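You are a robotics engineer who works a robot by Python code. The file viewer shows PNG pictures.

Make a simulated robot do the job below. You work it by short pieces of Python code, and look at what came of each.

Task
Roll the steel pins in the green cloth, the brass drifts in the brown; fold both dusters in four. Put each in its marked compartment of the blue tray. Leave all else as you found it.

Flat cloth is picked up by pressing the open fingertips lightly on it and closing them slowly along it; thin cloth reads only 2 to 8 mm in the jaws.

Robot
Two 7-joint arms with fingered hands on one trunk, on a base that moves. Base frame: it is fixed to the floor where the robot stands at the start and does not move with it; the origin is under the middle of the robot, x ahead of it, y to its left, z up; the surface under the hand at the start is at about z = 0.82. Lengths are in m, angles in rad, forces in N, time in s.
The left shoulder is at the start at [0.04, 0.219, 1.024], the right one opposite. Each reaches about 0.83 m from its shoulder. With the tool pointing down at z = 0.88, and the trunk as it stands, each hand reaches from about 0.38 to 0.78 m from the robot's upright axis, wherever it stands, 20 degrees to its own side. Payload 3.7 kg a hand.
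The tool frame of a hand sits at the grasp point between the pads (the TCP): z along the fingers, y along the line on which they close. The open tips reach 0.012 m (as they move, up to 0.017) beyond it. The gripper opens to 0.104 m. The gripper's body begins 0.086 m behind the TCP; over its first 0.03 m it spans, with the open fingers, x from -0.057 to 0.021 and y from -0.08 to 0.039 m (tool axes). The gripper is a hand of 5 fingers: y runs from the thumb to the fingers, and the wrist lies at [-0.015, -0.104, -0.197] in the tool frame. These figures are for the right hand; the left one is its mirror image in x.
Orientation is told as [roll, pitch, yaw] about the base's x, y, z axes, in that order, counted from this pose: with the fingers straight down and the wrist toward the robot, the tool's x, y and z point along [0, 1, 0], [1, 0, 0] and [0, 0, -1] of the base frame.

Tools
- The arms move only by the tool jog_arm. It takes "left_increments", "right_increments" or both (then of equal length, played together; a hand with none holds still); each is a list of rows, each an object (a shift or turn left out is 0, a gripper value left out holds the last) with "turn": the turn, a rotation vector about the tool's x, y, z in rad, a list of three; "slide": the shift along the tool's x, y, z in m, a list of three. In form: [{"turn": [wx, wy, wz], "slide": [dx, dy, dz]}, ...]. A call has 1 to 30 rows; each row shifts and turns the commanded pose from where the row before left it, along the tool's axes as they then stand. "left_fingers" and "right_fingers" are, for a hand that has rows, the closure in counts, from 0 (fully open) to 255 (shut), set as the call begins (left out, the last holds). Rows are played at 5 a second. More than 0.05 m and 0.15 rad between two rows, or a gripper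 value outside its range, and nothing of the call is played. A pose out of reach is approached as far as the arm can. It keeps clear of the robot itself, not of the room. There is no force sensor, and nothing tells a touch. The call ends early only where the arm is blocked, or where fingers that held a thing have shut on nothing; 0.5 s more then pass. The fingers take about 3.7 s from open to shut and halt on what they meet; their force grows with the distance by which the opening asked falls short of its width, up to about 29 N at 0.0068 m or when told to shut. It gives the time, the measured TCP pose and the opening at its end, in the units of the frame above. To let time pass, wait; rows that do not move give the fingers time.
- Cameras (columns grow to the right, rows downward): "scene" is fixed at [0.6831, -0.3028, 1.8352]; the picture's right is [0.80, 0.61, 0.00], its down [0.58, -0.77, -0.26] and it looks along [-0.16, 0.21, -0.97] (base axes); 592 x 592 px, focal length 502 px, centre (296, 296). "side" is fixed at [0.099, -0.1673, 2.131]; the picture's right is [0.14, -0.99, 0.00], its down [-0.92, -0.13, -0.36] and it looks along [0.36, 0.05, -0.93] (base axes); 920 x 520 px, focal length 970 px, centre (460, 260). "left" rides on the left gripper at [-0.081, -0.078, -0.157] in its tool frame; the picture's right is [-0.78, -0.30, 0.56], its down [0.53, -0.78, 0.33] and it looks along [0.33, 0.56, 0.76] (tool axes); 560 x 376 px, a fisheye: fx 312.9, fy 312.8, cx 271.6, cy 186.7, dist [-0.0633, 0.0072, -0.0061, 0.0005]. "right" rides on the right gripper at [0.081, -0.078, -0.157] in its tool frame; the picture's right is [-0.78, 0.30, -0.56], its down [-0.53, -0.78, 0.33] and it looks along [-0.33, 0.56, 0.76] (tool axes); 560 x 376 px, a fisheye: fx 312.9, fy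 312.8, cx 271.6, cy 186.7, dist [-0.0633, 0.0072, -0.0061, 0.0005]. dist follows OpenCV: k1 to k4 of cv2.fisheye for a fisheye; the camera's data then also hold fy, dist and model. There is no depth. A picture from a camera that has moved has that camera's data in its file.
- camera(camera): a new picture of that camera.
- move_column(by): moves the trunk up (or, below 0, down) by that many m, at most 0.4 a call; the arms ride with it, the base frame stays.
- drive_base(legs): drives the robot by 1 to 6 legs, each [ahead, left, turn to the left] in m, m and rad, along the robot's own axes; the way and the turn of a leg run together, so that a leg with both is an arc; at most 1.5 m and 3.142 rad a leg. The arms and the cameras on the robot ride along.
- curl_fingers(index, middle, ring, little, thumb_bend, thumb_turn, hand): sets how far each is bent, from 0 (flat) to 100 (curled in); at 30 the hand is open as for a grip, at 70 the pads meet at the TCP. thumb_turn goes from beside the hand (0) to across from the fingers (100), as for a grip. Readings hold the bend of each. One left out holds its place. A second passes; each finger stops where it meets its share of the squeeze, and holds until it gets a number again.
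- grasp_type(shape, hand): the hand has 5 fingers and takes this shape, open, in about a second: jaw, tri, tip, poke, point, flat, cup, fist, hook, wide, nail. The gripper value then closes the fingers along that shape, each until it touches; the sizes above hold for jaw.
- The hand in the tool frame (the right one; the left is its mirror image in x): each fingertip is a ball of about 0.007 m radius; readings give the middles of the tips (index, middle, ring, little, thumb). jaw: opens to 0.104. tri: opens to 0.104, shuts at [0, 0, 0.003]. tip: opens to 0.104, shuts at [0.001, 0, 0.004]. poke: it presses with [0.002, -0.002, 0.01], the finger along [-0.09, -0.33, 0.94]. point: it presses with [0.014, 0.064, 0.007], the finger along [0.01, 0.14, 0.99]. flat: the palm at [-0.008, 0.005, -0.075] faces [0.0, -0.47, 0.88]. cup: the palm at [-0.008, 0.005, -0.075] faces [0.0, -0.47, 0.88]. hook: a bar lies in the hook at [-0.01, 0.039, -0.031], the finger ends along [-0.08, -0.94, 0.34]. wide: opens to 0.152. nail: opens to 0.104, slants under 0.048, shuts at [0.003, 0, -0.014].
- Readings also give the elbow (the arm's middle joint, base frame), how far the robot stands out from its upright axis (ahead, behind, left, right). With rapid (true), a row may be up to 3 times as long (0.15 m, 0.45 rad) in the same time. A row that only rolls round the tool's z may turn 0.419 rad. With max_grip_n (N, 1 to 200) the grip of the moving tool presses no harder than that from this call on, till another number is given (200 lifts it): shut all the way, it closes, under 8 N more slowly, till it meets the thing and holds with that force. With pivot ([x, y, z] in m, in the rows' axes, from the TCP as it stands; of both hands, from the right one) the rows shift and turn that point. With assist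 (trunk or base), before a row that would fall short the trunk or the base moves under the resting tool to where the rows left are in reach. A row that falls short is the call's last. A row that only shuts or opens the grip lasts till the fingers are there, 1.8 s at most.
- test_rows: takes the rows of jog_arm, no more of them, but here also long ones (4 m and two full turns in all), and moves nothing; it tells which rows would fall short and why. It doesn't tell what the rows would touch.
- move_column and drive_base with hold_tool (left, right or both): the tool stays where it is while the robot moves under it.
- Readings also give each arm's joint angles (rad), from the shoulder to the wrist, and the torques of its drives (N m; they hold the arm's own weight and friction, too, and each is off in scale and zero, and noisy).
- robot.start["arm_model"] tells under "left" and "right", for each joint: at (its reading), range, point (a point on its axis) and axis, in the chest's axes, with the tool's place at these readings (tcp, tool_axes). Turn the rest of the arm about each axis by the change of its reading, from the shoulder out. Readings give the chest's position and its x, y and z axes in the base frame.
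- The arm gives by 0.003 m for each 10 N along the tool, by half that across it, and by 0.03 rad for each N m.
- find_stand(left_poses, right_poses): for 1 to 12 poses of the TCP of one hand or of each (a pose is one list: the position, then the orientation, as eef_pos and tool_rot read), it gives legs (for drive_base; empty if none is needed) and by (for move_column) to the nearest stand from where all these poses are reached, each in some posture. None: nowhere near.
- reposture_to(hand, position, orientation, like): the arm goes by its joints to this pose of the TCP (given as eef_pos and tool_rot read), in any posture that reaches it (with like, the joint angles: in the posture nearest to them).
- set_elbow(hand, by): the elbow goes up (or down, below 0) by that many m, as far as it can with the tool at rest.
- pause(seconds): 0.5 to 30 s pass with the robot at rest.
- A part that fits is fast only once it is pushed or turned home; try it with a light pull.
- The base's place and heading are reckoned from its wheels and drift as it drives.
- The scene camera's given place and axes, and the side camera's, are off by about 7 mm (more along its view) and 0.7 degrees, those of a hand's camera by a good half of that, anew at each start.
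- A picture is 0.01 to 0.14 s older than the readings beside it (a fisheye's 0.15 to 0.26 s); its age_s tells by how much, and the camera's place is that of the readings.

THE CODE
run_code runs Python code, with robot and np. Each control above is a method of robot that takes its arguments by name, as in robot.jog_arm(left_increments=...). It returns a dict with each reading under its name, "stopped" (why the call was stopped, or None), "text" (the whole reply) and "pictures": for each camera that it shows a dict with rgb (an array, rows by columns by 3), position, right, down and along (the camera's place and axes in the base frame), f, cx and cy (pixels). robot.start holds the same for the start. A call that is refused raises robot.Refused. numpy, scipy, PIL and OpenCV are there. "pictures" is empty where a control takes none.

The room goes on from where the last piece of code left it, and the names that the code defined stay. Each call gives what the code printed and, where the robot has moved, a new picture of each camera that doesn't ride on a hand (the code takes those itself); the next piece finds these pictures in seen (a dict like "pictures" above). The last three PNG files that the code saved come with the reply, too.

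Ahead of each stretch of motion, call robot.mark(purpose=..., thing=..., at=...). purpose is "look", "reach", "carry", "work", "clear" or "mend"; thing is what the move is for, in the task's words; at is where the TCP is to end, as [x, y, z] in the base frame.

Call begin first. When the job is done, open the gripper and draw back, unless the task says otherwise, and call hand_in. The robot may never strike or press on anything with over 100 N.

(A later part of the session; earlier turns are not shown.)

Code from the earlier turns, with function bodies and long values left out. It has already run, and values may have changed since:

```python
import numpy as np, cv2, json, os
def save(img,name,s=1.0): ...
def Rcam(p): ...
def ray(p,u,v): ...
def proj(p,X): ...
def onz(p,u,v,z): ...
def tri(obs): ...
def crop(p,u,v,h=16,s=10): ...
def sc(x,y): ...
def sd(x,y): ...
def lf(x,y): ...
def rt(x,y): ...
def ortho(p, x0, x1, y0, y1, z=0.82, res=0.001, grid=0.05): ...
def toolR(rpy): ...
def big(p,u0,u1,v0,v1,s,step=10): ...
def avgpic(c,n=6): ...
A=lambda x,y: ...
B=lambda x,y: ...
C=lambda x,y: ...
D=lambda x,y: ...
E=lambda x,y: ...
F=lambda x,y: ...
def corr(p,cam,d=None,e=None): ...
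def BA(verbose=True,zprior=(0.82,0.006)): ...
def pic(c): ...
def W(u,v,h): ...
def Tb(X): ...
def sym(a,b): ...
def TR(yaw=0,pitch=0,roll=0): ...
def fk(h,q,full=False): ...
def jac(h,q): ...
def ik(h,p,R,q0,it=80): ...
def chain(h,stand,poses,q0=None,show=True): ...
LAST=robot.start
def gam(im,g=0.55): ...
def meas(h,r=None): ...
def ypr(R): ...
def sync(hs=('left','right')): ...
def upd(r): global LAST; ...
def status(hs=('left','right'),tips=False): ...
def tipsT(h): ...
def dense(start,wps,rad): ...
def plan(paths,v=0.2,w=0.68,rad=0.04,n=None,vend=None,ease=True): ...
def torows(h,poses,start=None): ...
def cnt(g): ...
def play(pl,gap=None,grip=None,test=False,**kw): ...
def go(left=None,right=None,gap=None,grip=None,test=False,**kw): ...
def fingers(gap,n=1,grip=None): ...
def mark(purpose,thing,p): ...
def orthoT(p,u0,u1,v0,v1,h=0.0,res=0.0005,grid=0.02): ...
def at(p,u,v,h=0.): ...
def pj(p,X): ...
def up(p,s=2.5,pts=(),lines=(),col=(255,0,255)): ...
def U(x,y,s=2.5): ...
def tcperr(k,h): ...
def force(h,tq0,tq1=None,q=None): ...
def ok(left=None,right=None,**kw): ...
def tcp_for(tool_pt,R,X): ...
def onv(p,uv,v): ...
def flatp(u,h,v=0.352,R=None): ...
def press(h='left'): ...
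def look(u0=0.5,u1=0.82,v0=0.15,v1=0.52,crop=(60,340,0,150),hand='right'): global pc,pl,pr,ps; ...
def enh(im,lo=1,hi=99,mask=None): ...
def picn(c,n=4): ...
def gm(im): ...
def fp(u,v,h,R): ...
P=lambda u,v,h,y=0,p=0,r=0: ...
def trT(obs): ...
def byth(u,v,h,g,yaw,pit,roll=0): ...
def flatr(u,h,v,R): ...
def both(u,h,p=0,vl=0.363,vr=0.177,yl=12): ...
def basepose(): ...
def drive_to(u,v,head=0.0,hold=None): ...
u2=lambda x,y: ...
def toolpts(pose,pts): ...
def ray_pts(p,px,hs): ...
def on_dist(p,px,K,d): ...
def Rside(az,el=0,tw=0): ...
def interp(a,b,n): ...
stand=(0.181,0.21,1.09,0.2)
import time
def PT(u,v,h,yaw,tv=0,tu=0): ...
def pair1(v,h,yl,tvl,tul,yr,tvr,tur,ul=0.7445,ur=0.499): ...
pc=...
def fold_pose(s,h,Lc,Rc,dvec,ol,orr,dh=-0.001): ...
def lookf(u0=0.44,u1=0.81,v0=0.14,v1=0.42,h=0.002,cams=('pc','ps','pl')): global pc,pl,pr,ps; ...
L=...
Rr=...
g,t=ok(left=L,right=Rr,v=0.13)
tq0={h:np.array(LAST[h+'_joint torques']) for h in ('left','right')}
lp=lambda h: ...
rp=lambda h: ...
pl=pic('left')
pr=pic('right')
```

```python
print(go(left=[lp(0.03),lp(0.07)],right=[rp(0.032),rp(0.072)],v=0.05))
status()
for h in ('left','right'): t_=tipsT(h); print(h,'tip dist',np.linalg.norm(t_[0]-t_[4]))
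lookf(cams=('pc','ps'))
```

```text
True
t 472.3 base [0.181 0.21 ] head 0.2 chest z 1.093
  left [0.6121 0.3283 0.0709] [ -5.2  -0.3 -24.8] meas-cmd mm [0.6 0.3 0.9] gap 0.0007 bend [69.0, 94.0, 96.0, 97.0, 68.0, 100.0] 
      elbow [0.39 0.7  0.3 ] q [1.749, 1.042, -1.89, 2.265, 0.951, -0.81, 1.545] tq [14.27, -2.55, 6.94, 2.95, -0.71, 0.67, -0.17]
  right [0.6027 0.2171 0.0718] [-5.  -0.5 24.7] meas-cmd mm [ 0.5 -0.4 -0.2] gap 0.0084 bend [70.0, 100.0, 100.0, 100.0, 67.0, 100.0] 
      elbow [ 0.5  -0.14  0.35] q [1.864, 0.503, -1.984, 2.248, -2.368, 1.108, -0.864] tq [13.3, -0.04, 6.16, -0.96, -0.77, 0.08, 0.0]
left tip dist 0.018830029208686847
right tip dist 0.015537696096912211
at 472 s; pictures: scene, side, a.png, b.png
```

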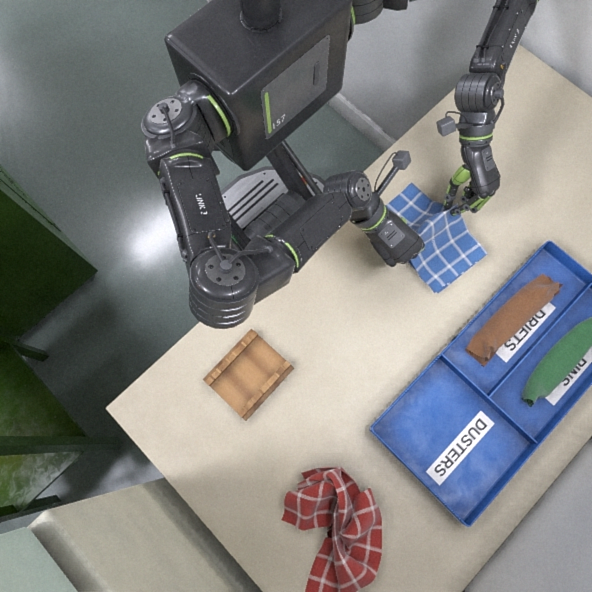

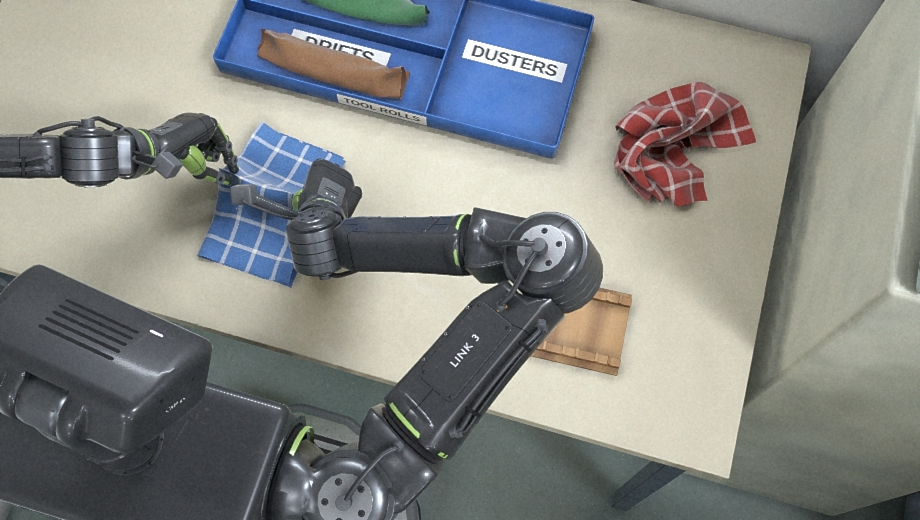

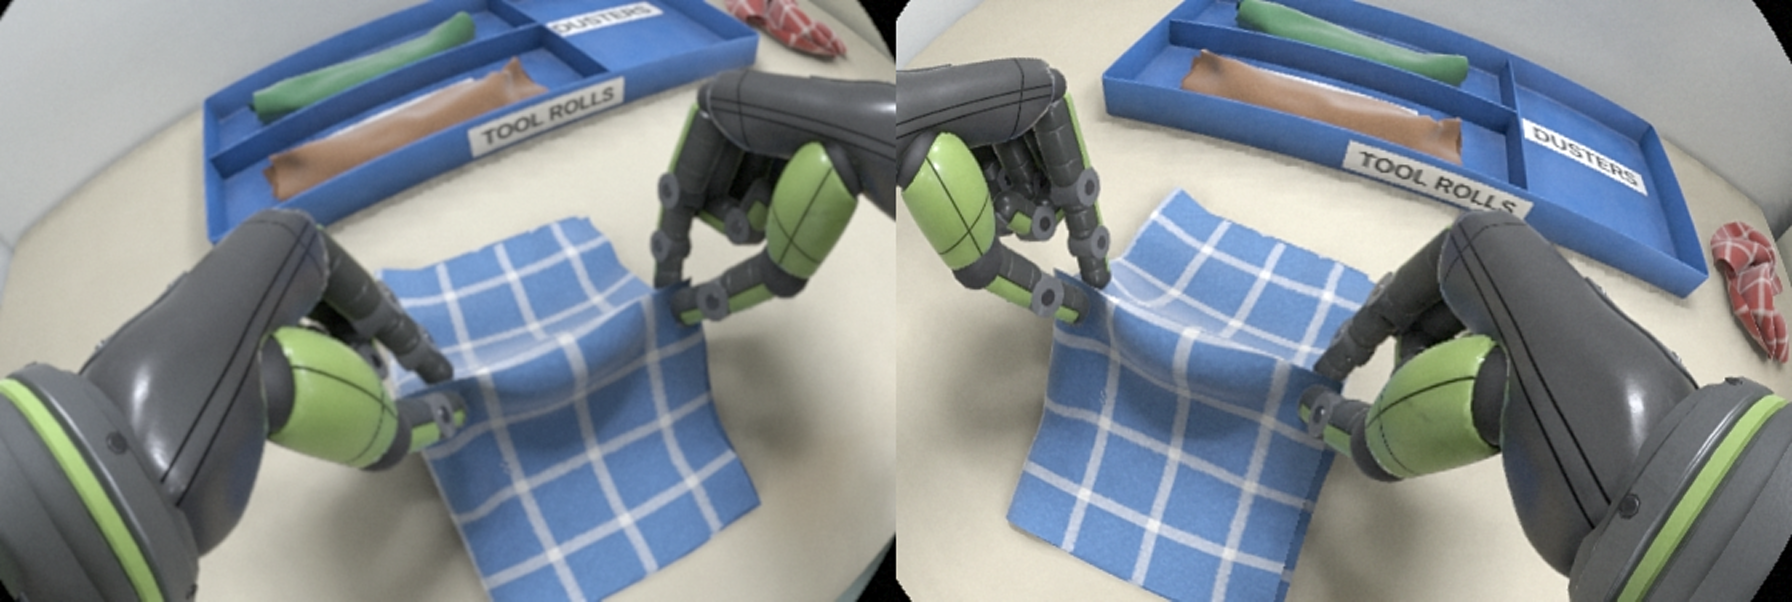

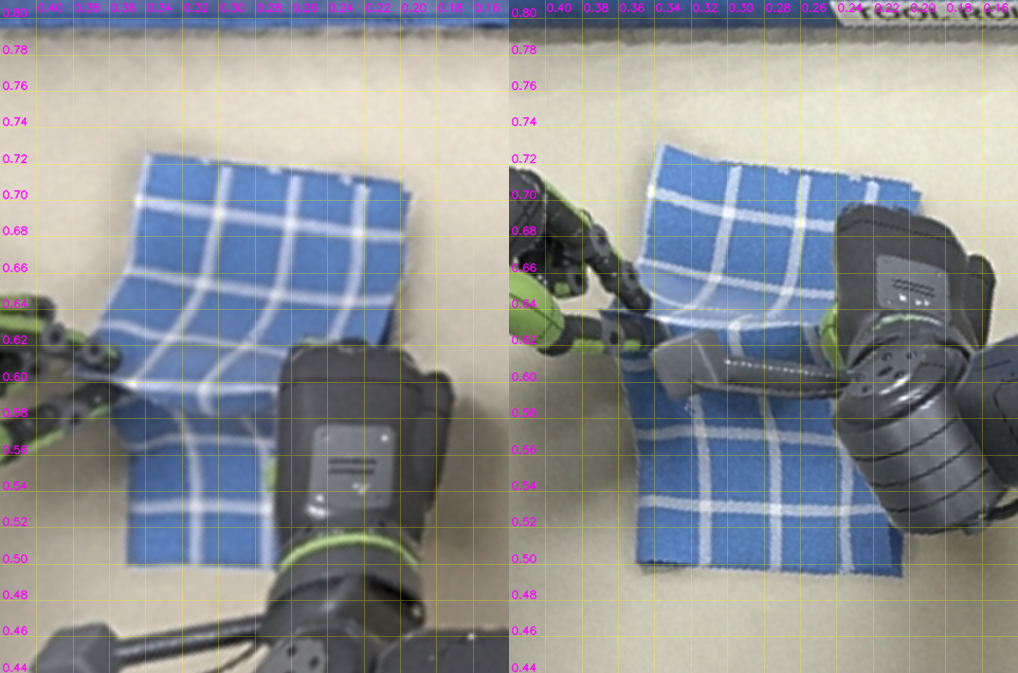

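```python
def pair2(u,v,h,yaw=0,pitch=0,sp=0.111,roll=25,dh=0.001):
    a=np.radians(yaw); g=np.array([-np.sin(a),np.cos(a)])*sp/2
    return P(u+g[0],v+g[1],h,yaw,pitch,-roll),P(u-g[0],v-g[1],h+dh,yaw,pitch,roll)
mark('carry','blue duster',(0.87,0.0,0.025))
seq=[pair2(0.607,0.273,0.135,-5,-0.5),pair2(0.62,0.267,0.18,-3,-2),pair2(0.66,0.24,0.20,0,-4)]
L=[s[0] for s in seq]; Rr=[s[1] for s in seq]
g,t=ok(left=L,right=Rr,v=0.08); print(g)
if g:
    print(go(left=L,right=Rr,v=0.08))
    status()
    lookf(cams=('pc','ps'))
for st_ in [(0.265,0.0,1.09,0)]:
    seq=[pair2(0.745,0.02,0.20,0,-4),pair2(1.0,0.0,0.17,0,-10),pair2(0.94,0.0,0.08,0,-12),pair2(0.88,0.0,0.025,0,-15)]
    chain('left',st_,[s[0] for s in seq]); chain('right',st_,[s[1] for s in seq])
```

```text
True
True
t 475.2 base [0.181 0.21 ] head 0.2 chest z 1.092
  left [0.6607 0.2946 0.2005] [  0.1  -3.9 -25. ] meas-cmd mm [ 0.7 -0.9  0.5] gap 0.0007 bend [69.0, 94.0, 96.0, 97.0, 68.0, 100.0] 
      elbow [0.42 0.66 0.37] q [2.021, 0.857, -1.768, 2.103, 1.265, -0.979, 1.548] tq [15.21, -2.47, 7.29, 0.95, -0.85, 0.83, -0.11]
  right [0.6612 0.1844 0.2006] [-0.1 -4.  25. ] meas-cmd mm [ 1.2 -0.1 -0.4] gap 0.0084 bend [70.0, 100.0, 100.0, 100.0, 67.0, 100.0] 
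      elbow [ 0.45 -0.19  0.4 ] q [2.103, 0.67, -1.861, 2.066, -1.916, 0.949, -1.4] tq [13.36, -0.88, 6.71, -2.4, -0.76, -0.28, 0.04]
   left [0.745 0.076 0.2  ] err 0.000 margin 0.43 [ 1.84  0.84 -1.55  2.09  1.22 -1.11  1.52] elbow [0.52 0.44 0.33]
   left [1.    0.056 0.17 ] err 0.000 margin 0.69 [ 1.6   0.29 -1.42  0.87  1.34 -0.8   0.74] elbow [0.61 0.29 0.28]
   left [0.94  0.056 0.08 ] err 0.000 margin 0.90 [ 1.4   0.5  -1.44  1.33  0.93 -0.74  1.14] elbow [0.59 0.35 0.22]
   left [0.88  0.056 0.025] err 0.000 margin 0.89 [ 1.19  0.61 -1.37  1.62  0.56 -0.78  1.38] elbow [0.56 0.39 0.17]
   right [ 0.745 -0.036  0.201] err 0.000 margin 0.46 [ 1.91  0.72 -1.64  2.06 -1.94  1.08 -1.51] elbow [ 0.54 -0.41  0.35]
   right [ 1.    -0.056  0.171] err 0.000 margin 0.61 [ 1.67  0.3  -1.58  0.87 -1.67  0.74 -2.39] elbow [ 0.61 -0.29  0.3 ]
   right [ 0.94  -0.056  0.081] err 0.000 margin 0.73 [ 1.56  0.5  -1.69  1.33 -2.13  0.61 -1.87] elbow [ 0.59 -0.35  0.27]
   right [ 0.88  -0.056  0.026] err 0.000 margin 0.28 [ 1.26  0.62 -1.47  1.63 -2.58  0.74 -1.68] elbow [ 0.56 -0.39  0.19]
at 476 s; pictures: scene, side, a.png, b.png
```

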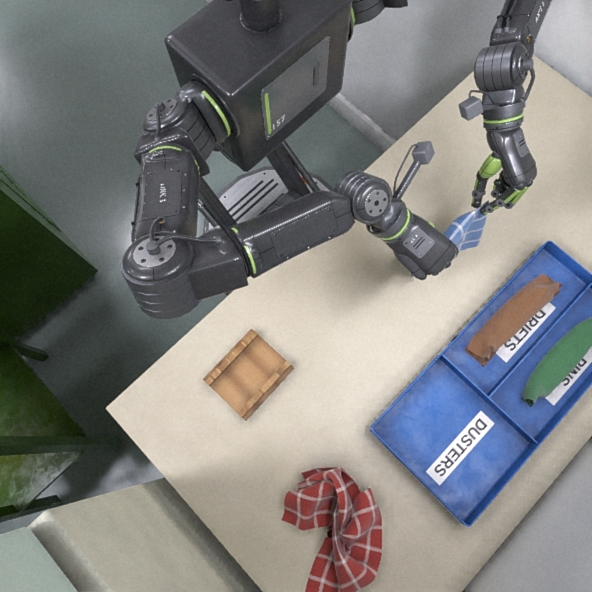

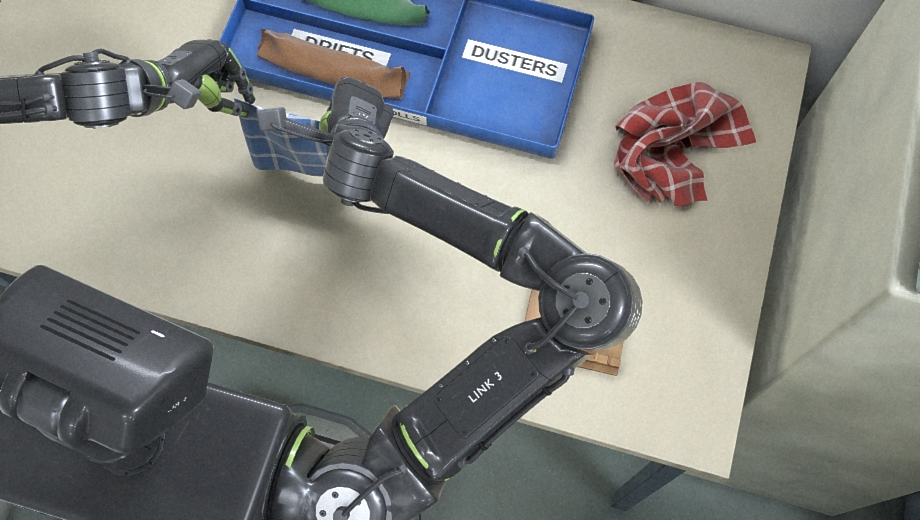

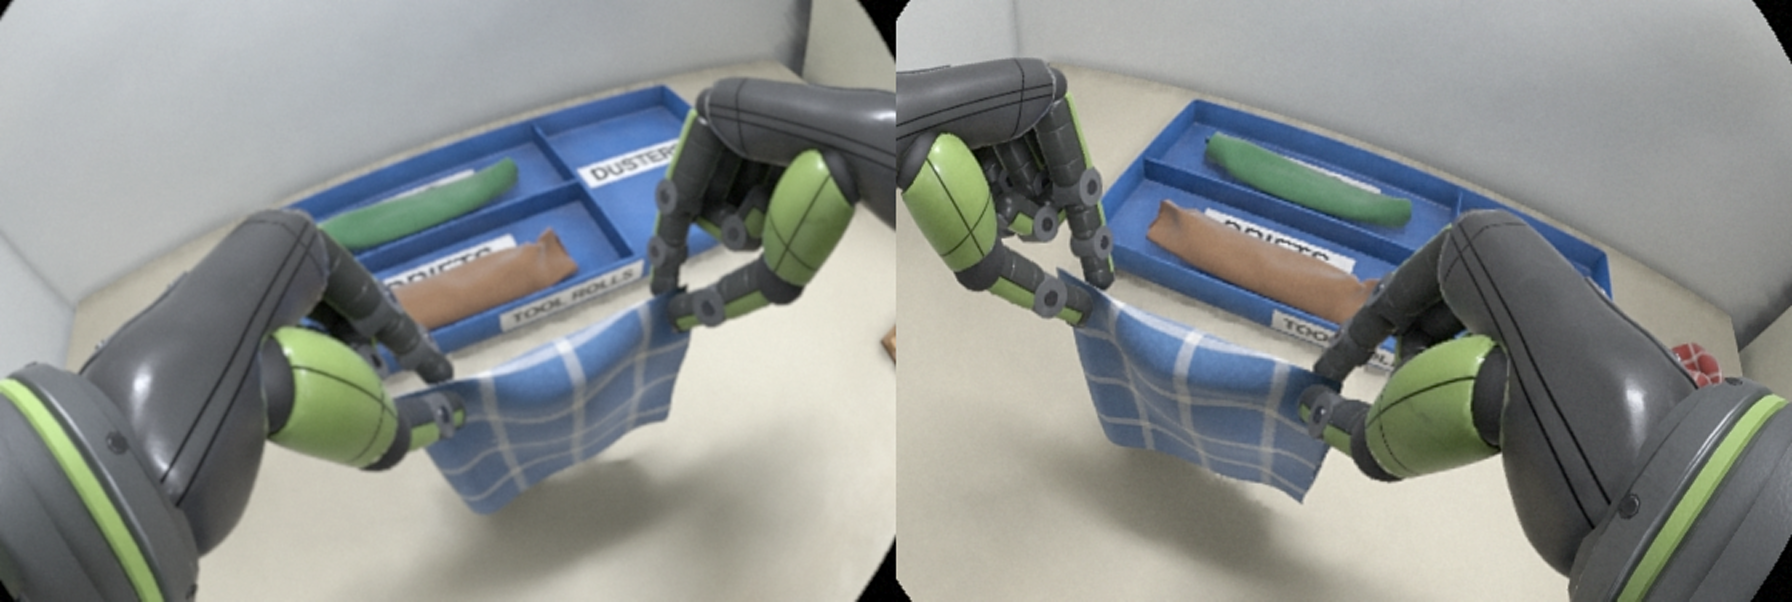

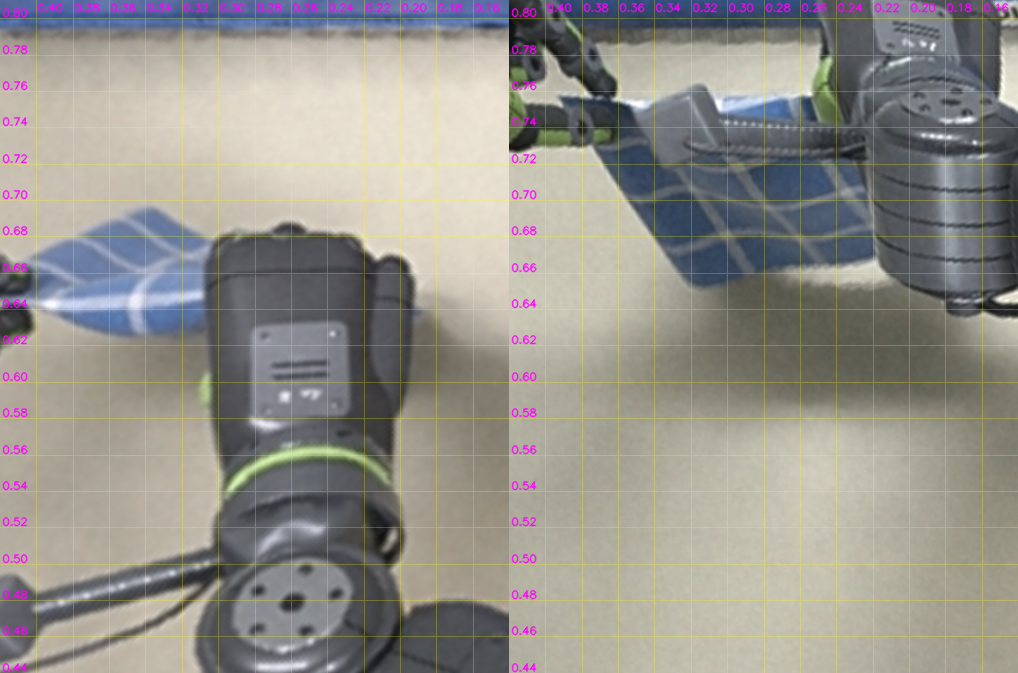

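```python
drive_to(0.265,0.025,0)
status()
seq=[pair2(0.87,0.012,0.205,0,-7),pair2(0.985,-0.002,0.18,0,-10)]
L=[s[0] for s in seq]; Rr=[s[1] for s in seq]
g,t=ok(left=L,right=Rr,v=0.12); print(g)
if g:
    print(go(left=L,right=Rr,v=0.12))
    status()
    lookf(0.76,1.08,-0.16,0.16,h=0.004,cams=('pc','ps','pl'))
```

```text
drive None [ 0.268  0.025 -0.029]
t 478.9 base [0.268 0.025] head -0.0 chest z 1.092
  left [0.7464 0.1053 0.2002] [ -0.   -3.9 -24.9] meas-cmd mm [0. 0. 0.] gap 0.0007 bend [69.0, 94.0, 96.0, 97.0, 68.0, 100.0] 
      elbow [0.51 0.47 0.37] q [2.021, 0.857, -1.768, 2.103, 1.264, -0.979, 1.548] tq [16.84, -2.27, 7.17, 1.18, -0.89, 0.6, -0.08]
  right [ 0.7461 -0.0054  0.2005] [-0.4 -4.  25. ] meas-cmd mm [0. 0. 0.] gap 0.0084 bend [70.0, 100.0, 100.0, 100.0, 67.0, 100.0] 
      elbow [ 0.53 -0.38  0.4 ] q [2.105, 0.672, -1.861, 2.068, -1.915, 0.951, -1.4] tq [13.75, -0.48, 6.95, -2.39, -0.75, -0.27, 0.05]
True
True
t 481.8 base [0.268 0.026] head 0.1 chest z 1.092
  left [0.9849 0.0522 0.1795] [ -0.3 -10.  -24.9] meas-cmd mm [-0.1 -1.3 -0.5] gap 0.0007 bend [69.0, 94.0, 96.0, 97.0, 68.0, 100.0] 
      elbow [0.61 0.32 0.33] q [1.754, 0.309, -1.721, 1.009, 1.464, -0.703, 0.934] tq [26.58, -0.29, 6.81, 1.95, -0.55, 1.26, -0.15]
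  right [ 0.9853 -0.0572  0.1808] [-0.1 -9.8 25.1] meas-cmd mm [ 0.3  0.3 -0.2] gap 0.0084 bend [70.0, 100.0, 100.0, 100.0, 67.0, 100.0] 
      elbow [ 0.6  -0.31  0.34] q [1.798, 0.419, -1.805, 1.058, -1.553, 0.656, -2.295] tq [20.03, 0.46, 6.26, -1.62, -0.26, -1.0, 0.03]
at 482 s; pictures: scene, side, a.png, b.png
```

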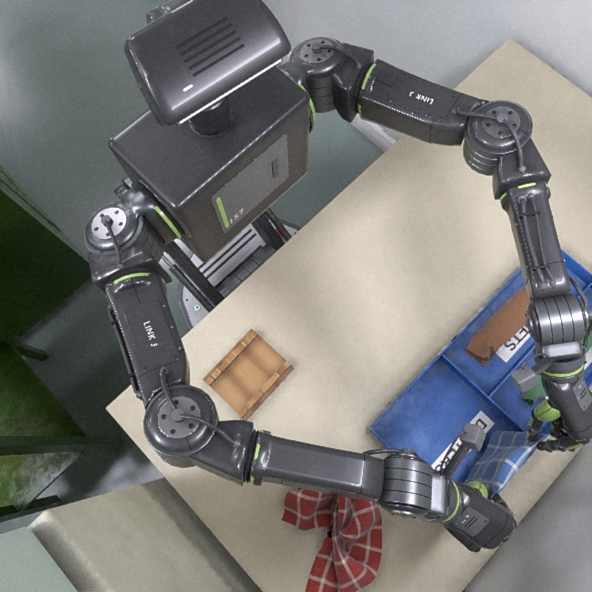

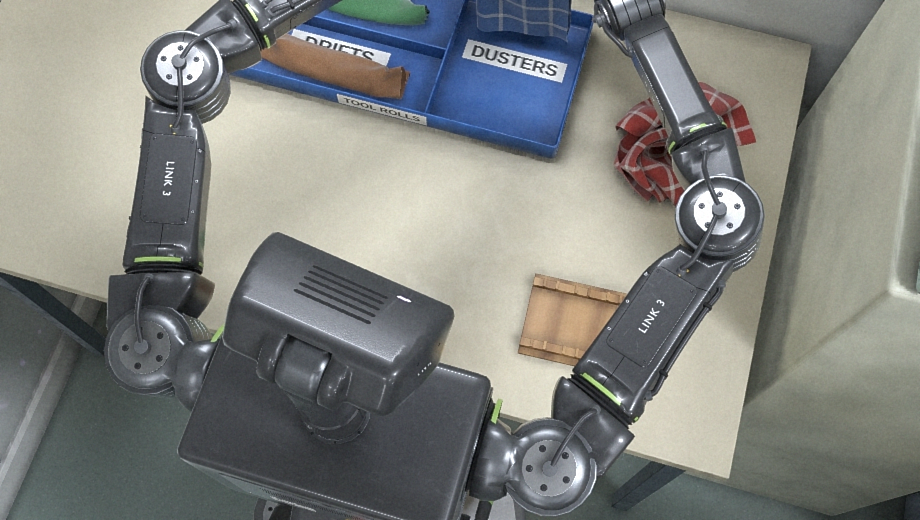

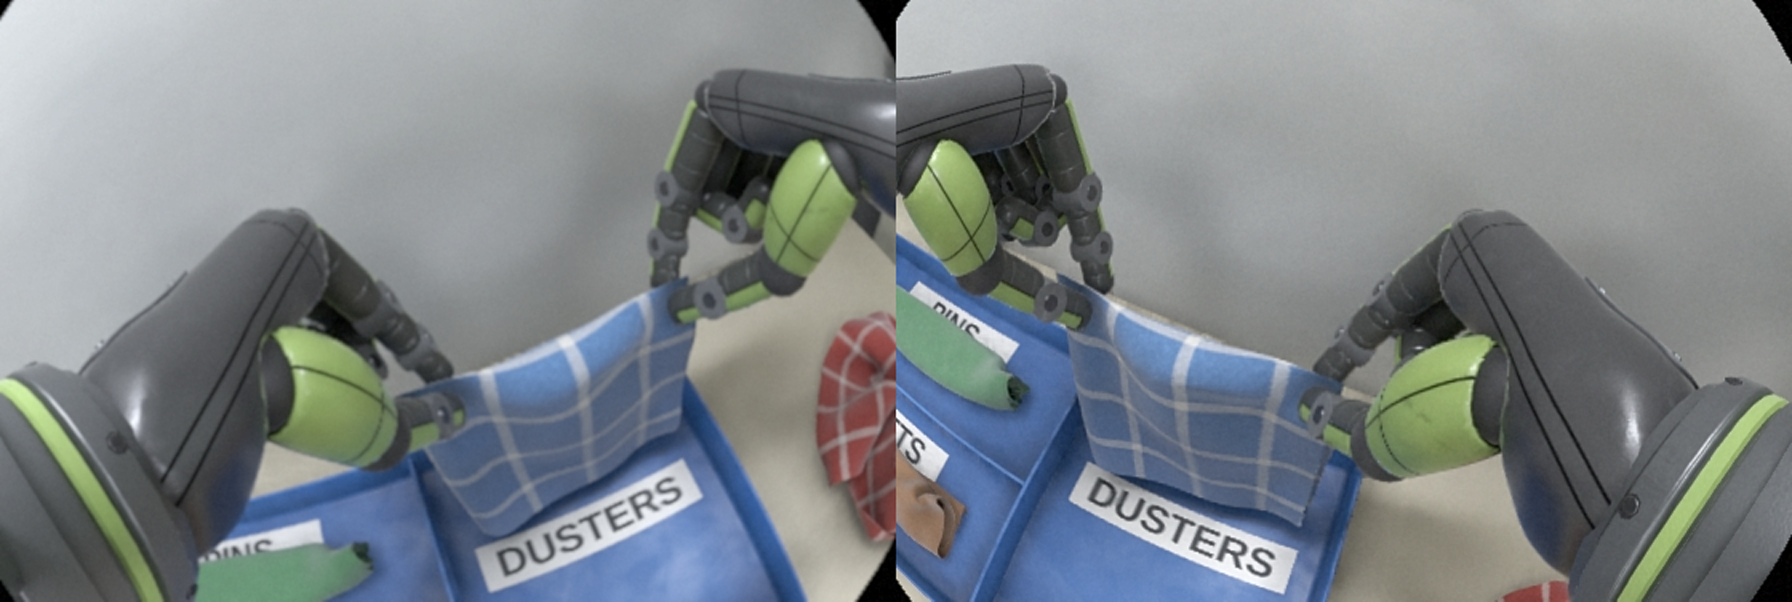

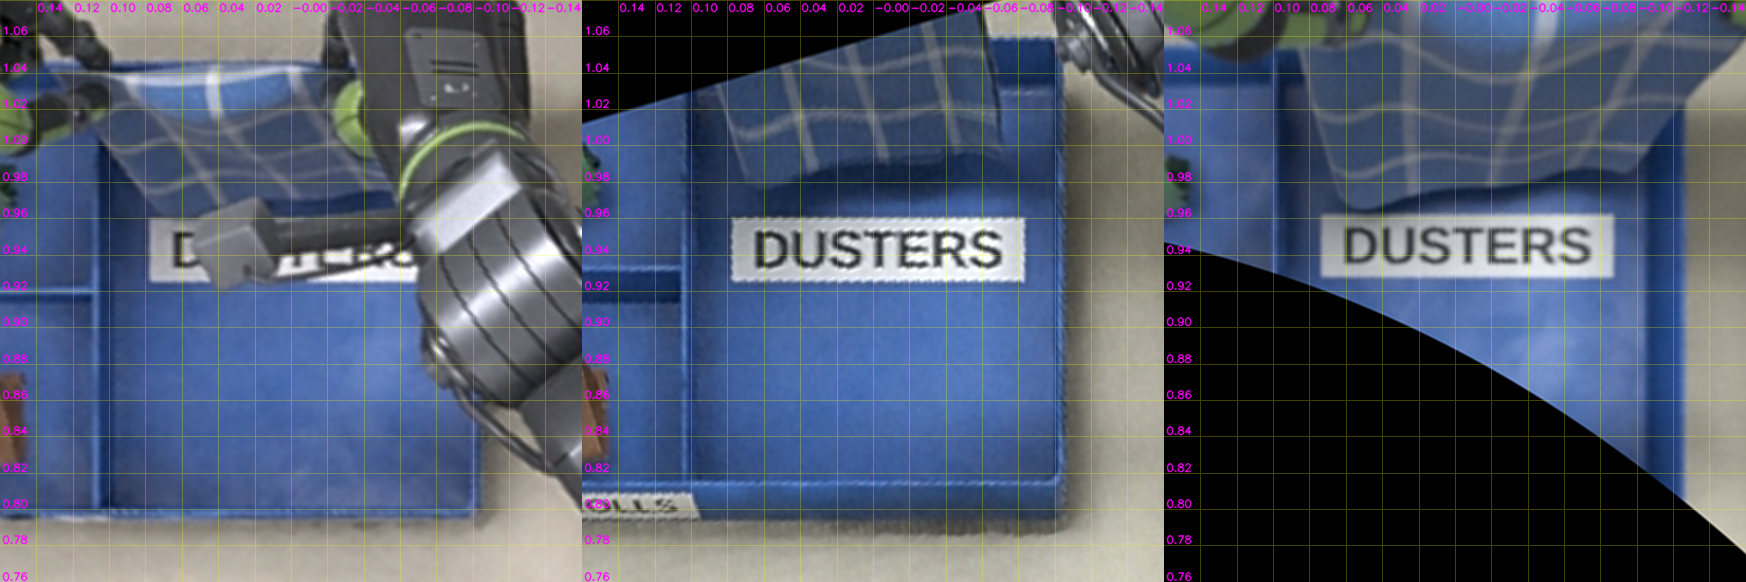

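```python
seq=[pair2(1.003,-0.002,0.15,0,-11),pair2(1.0,-0.002,0.132,0,-11),pair2(0.962,-0.002,0.119,0,-11),pair2(0.92,-0.002,0.082,0,-11),pair2(0.893,-0.002,0.055,0,-10)]
L=[s[0] for s in seq]; Rr=[s[1] for s in seq]
g,t=ok(left=L,right=Rr,v=0.07,rad=0.012); print(g)
if g:
    print(go(left=L,right=Rr,v=0.07,rad=0.012))
    status()
    lookf(0.76,1.08,-0.16,0.16,h=0.006,cams=('pc','ps','pl'))
```

```text
True
True
t 487.2 base [0.268 0.026] head 0.1 chest z 1.093
  left [0.8923 0.054  0.0552] [ -0.1  -9.9 -24.9] meas-cmd mm [-0.7  0.5  0.2] gap 0.0007 bend [69.0, 94.0, 96.0, 97.0, 68.0, 100.0] 
      elbow [0.59 0.38 0.28] q [1.6, 0.518, -1.822, 1.545, 0.82, -0.665, 1.593] tq [23.93, -2.42, 7.29, 2.05, -0.71, 0.79, -0.23]
  right [ 0.8938 -0.0576  0.0565] [ -0.  -10.2  25. ] meas-cmd mm [ 0.8 -0.1  0.5] gap 0.0084 bend [70.0, 100.0, 100.0, 100.0, 67.0, 100.0] 
      elbow [ 0.57 -0.37  0.29] q [1.662, 0.635, -1.909, 1.587, -2.285, 0.567, -1.58] tq [17.45, -0.49, 7.23, -1.27, -0.37, -0.46, -0.04]
at 487 s; pictures: scene, side, a.png, b.png
```

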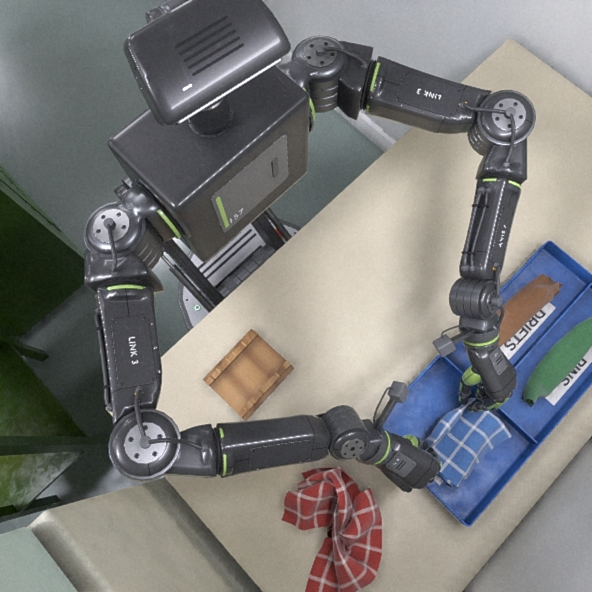

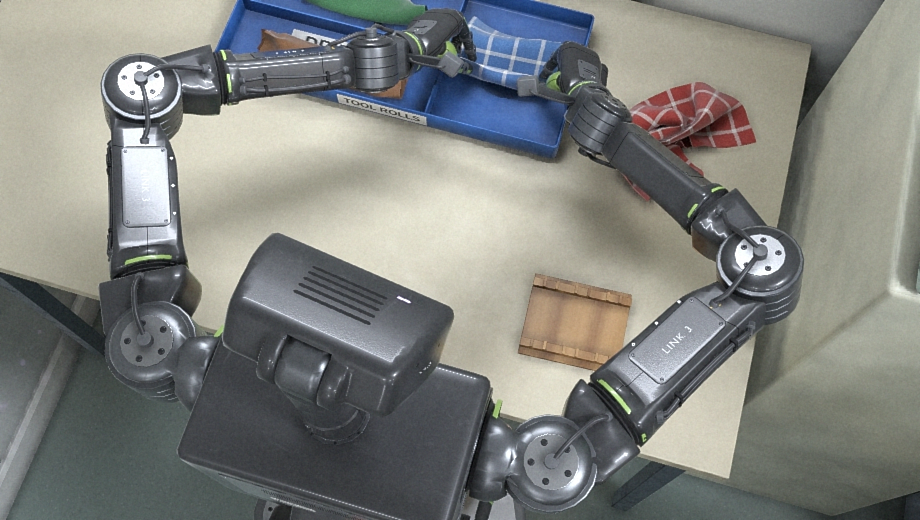

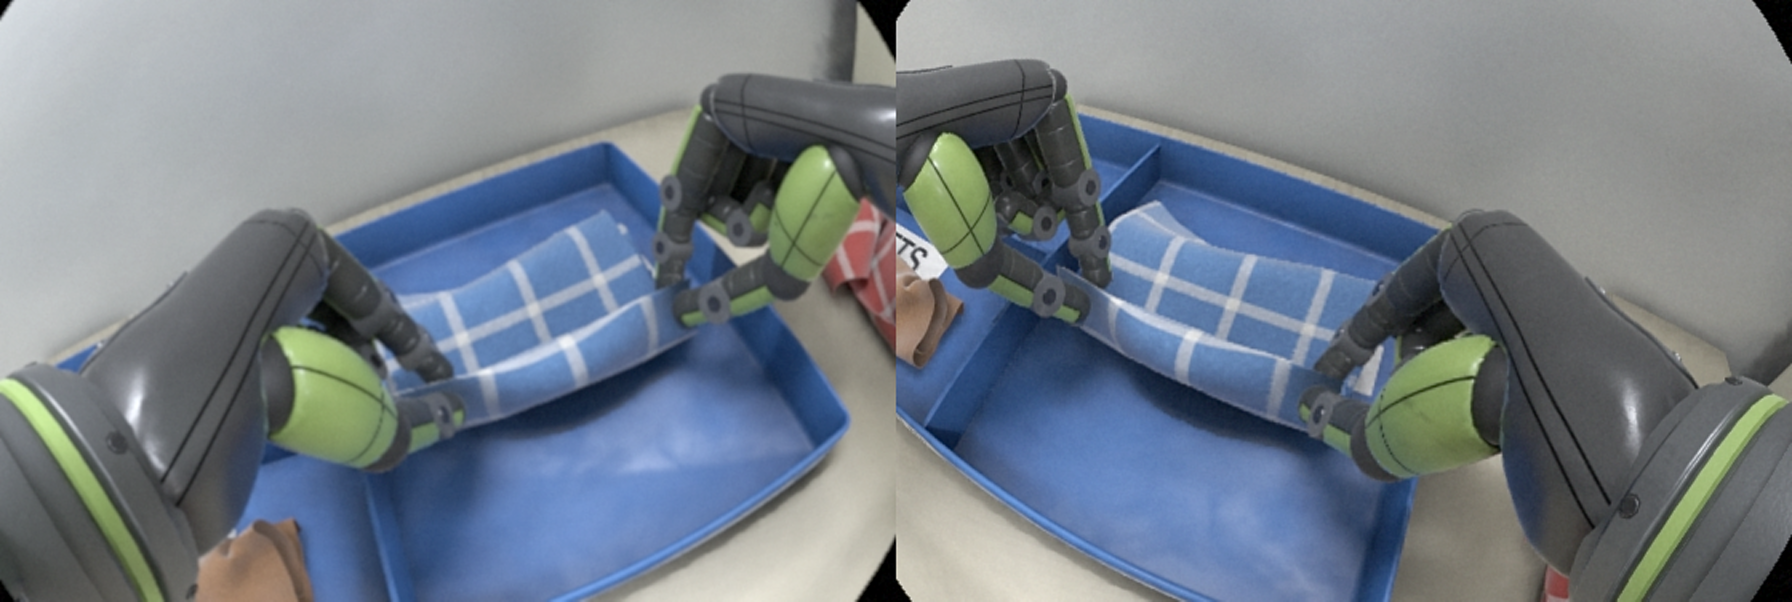

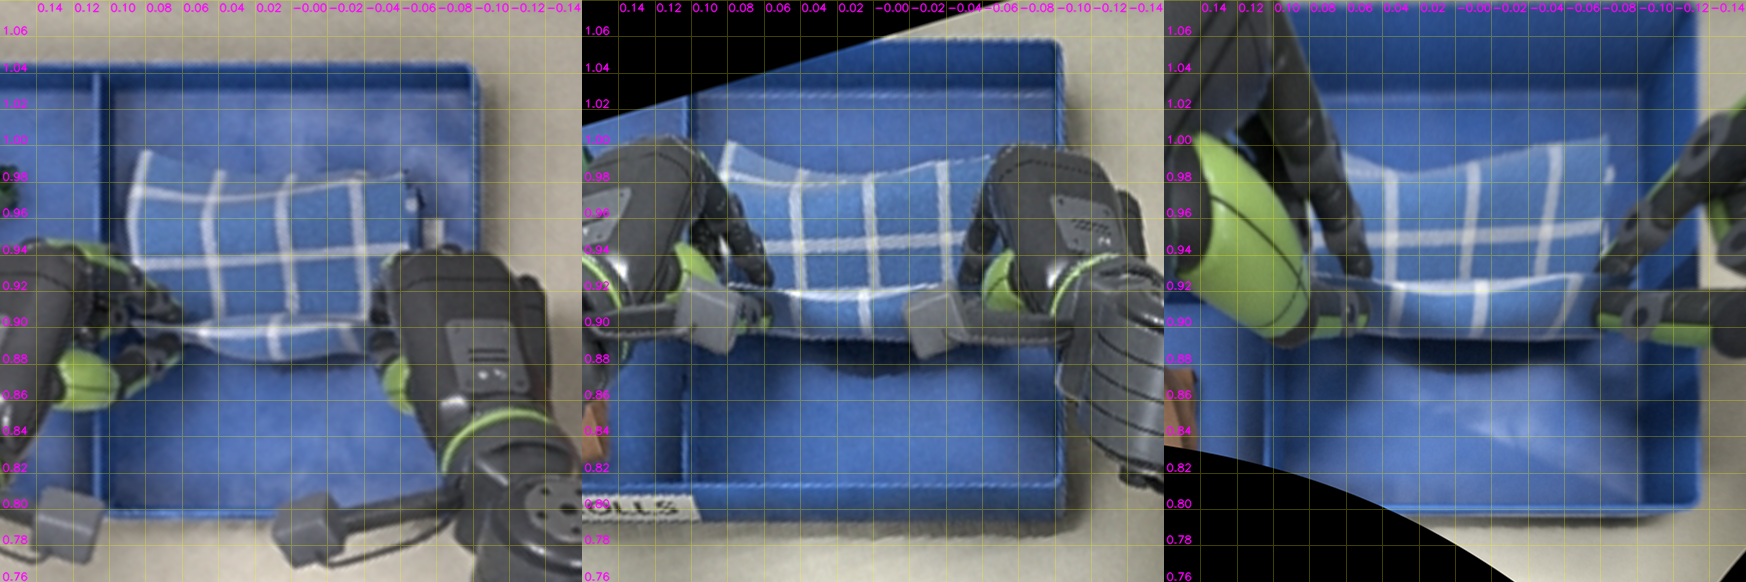

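```python
save(big(pc,410,530,385,505,8,10),'a.png')
save(big(pl,220,450,110,290,5,10),'b.png')
save(big(pr,90,320,110,290,5,10),'c.png')
```

```text
at 487 s; pictures: a.png, b.png, c.png
```

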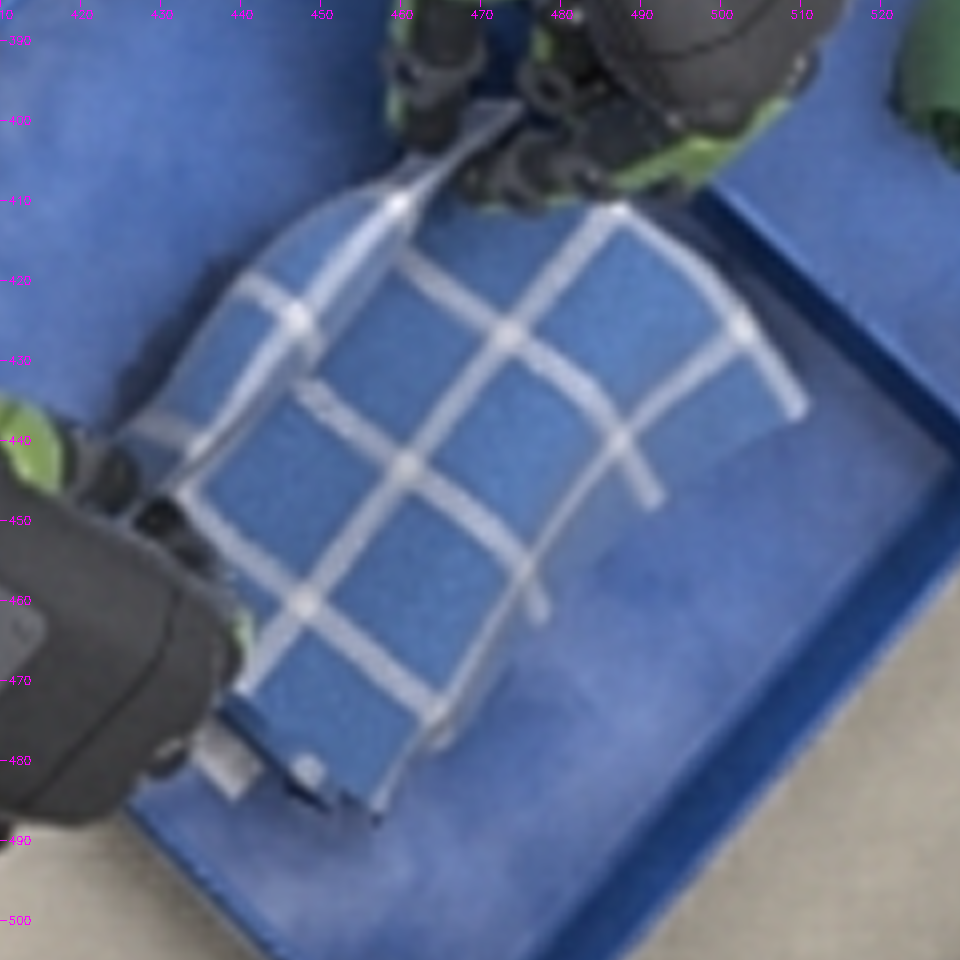

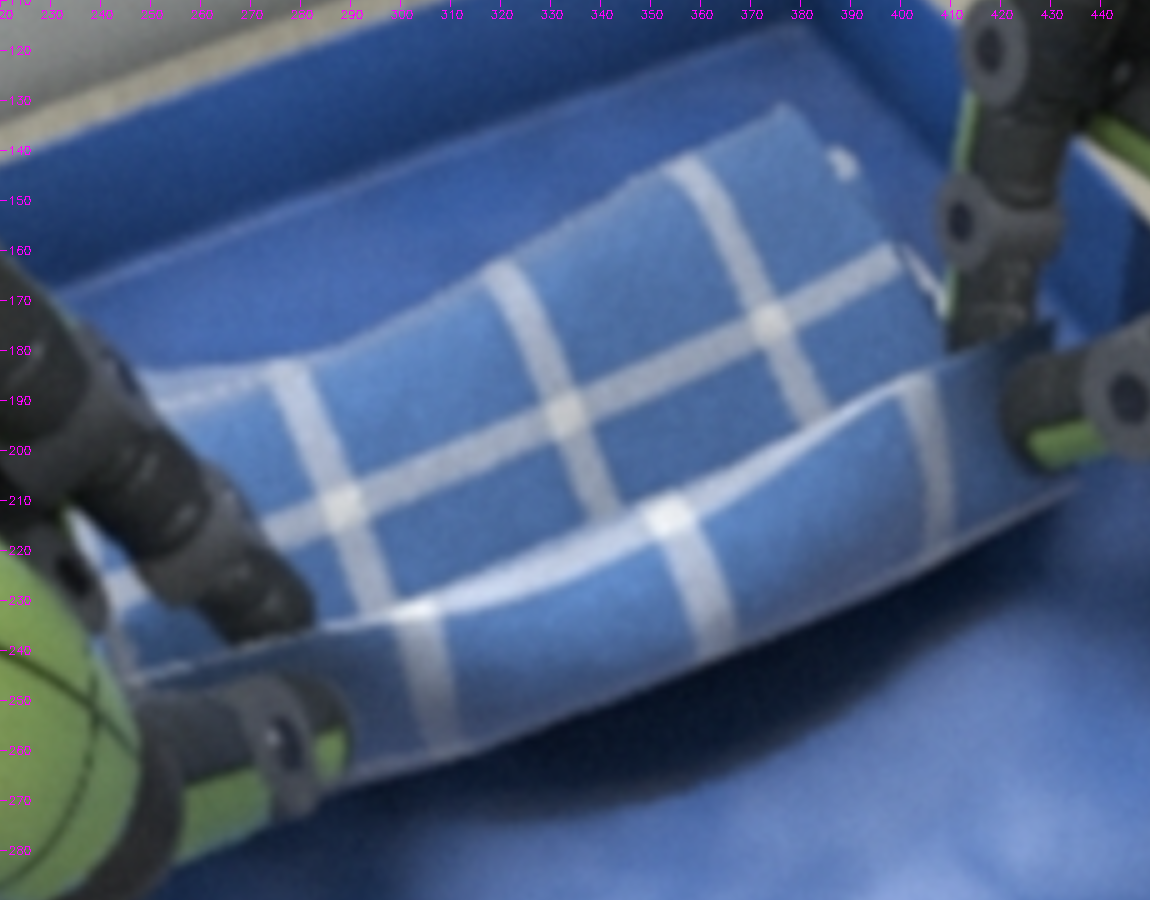

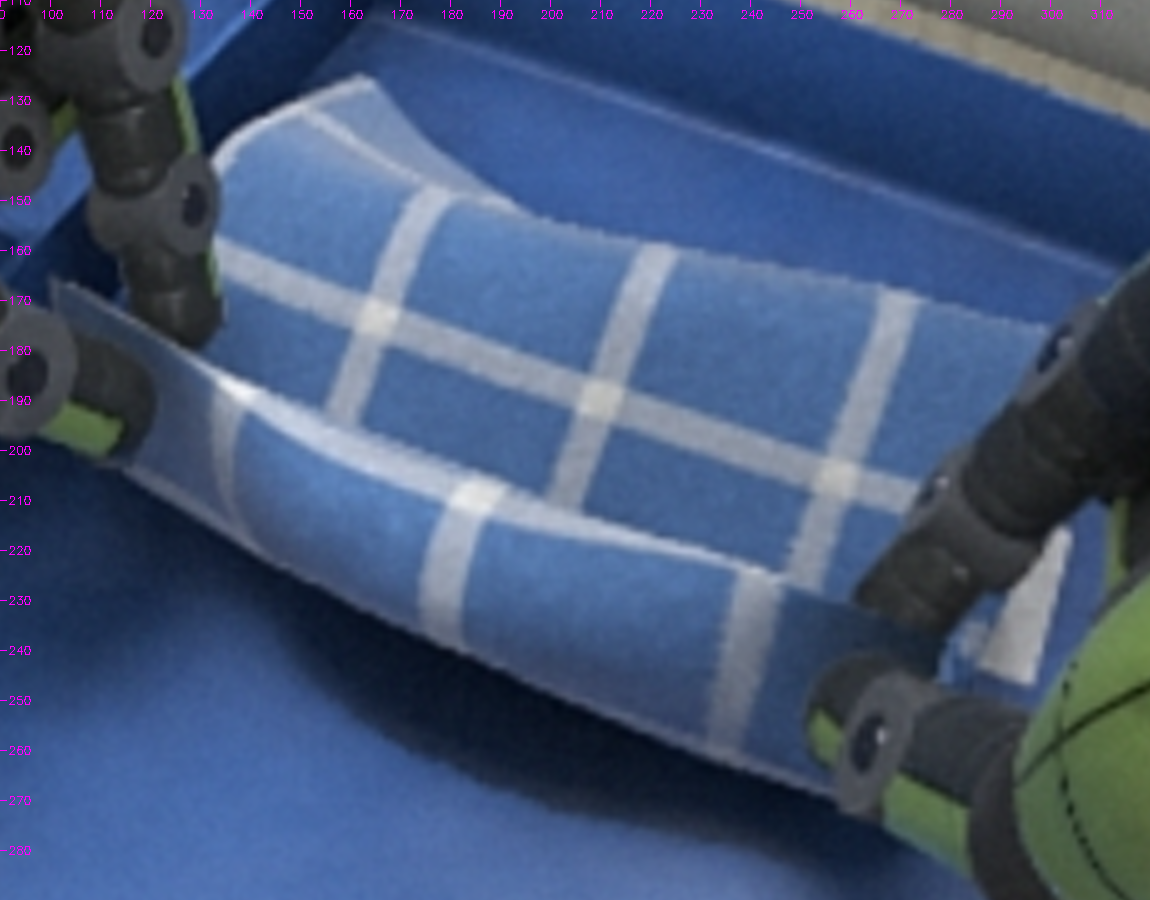

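```python
for k,(a,b,c) in {'2L':((473.5,426.5),(288.5,211.5),(165,174)),'2M':((461,443.3),(333,193),(209.5,190)),'2R':((448,460.5),(374,175),(257,206)),'apexM':((447,425),(354,213),(185.5,209)),'1L':((487.5,440),(277,184),(176,149)),'1M':((475.5,456),(321,163),(221.5,159)),'1R':((464.5,474.5),(356.5,142.5),(270,168))}.items():
    print(k,trT([(pl,b),(pr,c)]),trT([(pc,a),(pl,b),(pr,c)]))
print('cornerL',trT([(pc,(510,436.5)),(pr,(163,125.5))]),'1 fold',trT([(pc,(502.5,426)),(pr,(150,132))]))
print('cornerR',trT([(pc,(457,487)),(pl,(377,131))]))
```

```text
2L [0.929  0.0365 0.0342] [0.9296 0.0368 0.0336]
2M [ 0.9329 -0.0013  0.031 ] [ 0.9339 -0.0015  0.0298]
2R [ 0.9365 -0.0401  0.0287] [ 0.9381 -0.041   0.0266]
apexM [ 0.8904 -0.0005  0.0573] [ 0.8895 -0.0009  0.0581]
1L [0.9497 0.0372 0.0444] [0.9616 0.0388 0.0331]
1M [ 0.9536 -0.0012  0.0463] [ 0.9638 -0.0014  0.0372]
1R [ 0.9659 -0.0389  0.0427] [ 0.9717 -0.0403  0.0376]
cornerL [0.9903 0.0731 0.0292] 1 fold [0.9666 0.0743 0.038 ]
cornerR [ 0.9777 -0.0667  0.0329]
at 487 s; pictures: none, as the robot has not moved
```

```python
mark('mend','blue duster',(0.835,0.0,0.165))
seq=[pair2(0.893,-0.002,0.11,0,-10),pair2(0.875,-0.002,0.158,0,-11),pair2(0.838,-0.002,0.165,0,-12)]
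L=[s[0] for s in seq]; Rr=[s[1] for s in seq]
g,t=ok(left=L,right=Rr,v=0.08); print(g)
if g:
    print(go(left=L,right=Rr,v=0.08))
    status()
    time.sleep(1.0)
    lookf(0.72,1.04,-0.16,0.16,h=0.02,cams=('pc','ps','pl'))
```

```text
True
True
t 489.5 base [0.268 0.026] head 0.1 chest z 1.093
  left [0.8378 0.0538 0.1655] [  0.  -11.6 -25. ] meas-cmd mm [-0.2  0.3  0.5] gap 0.0007 bend [69.0, 94.0, 96.0, 97.0, 68.0, 100.0] 
      elbow [0.57 0.41 0.34] q [1.824, 0.625, -1.758, 1.826, 0.96, -0.869, 1.614] tq [20.09, -2.08, 8.55, 0.78, -0.83, 0.69, -0.14]
  right [ 0.8382 -0.0576  0.166 ] [ -0.1 -11.8  25. ] meas-cmd mm [ 0.2 -0.1  0. ] gap 0.0084 bend [70.0, 100.0, 100.0, 100.0, 67.0, 100.0] 
      elbow [ 0.54 -0.4   0.35] q [1.916, 0.752, -1.881, 1.868, -2.126, 0.757, -1.58] tq [14.41, -1.56, 7.42, -2.03, -0.5, -0.57, -0.03]
at 491 s; pictures: scene, side, a.png, b.png
```

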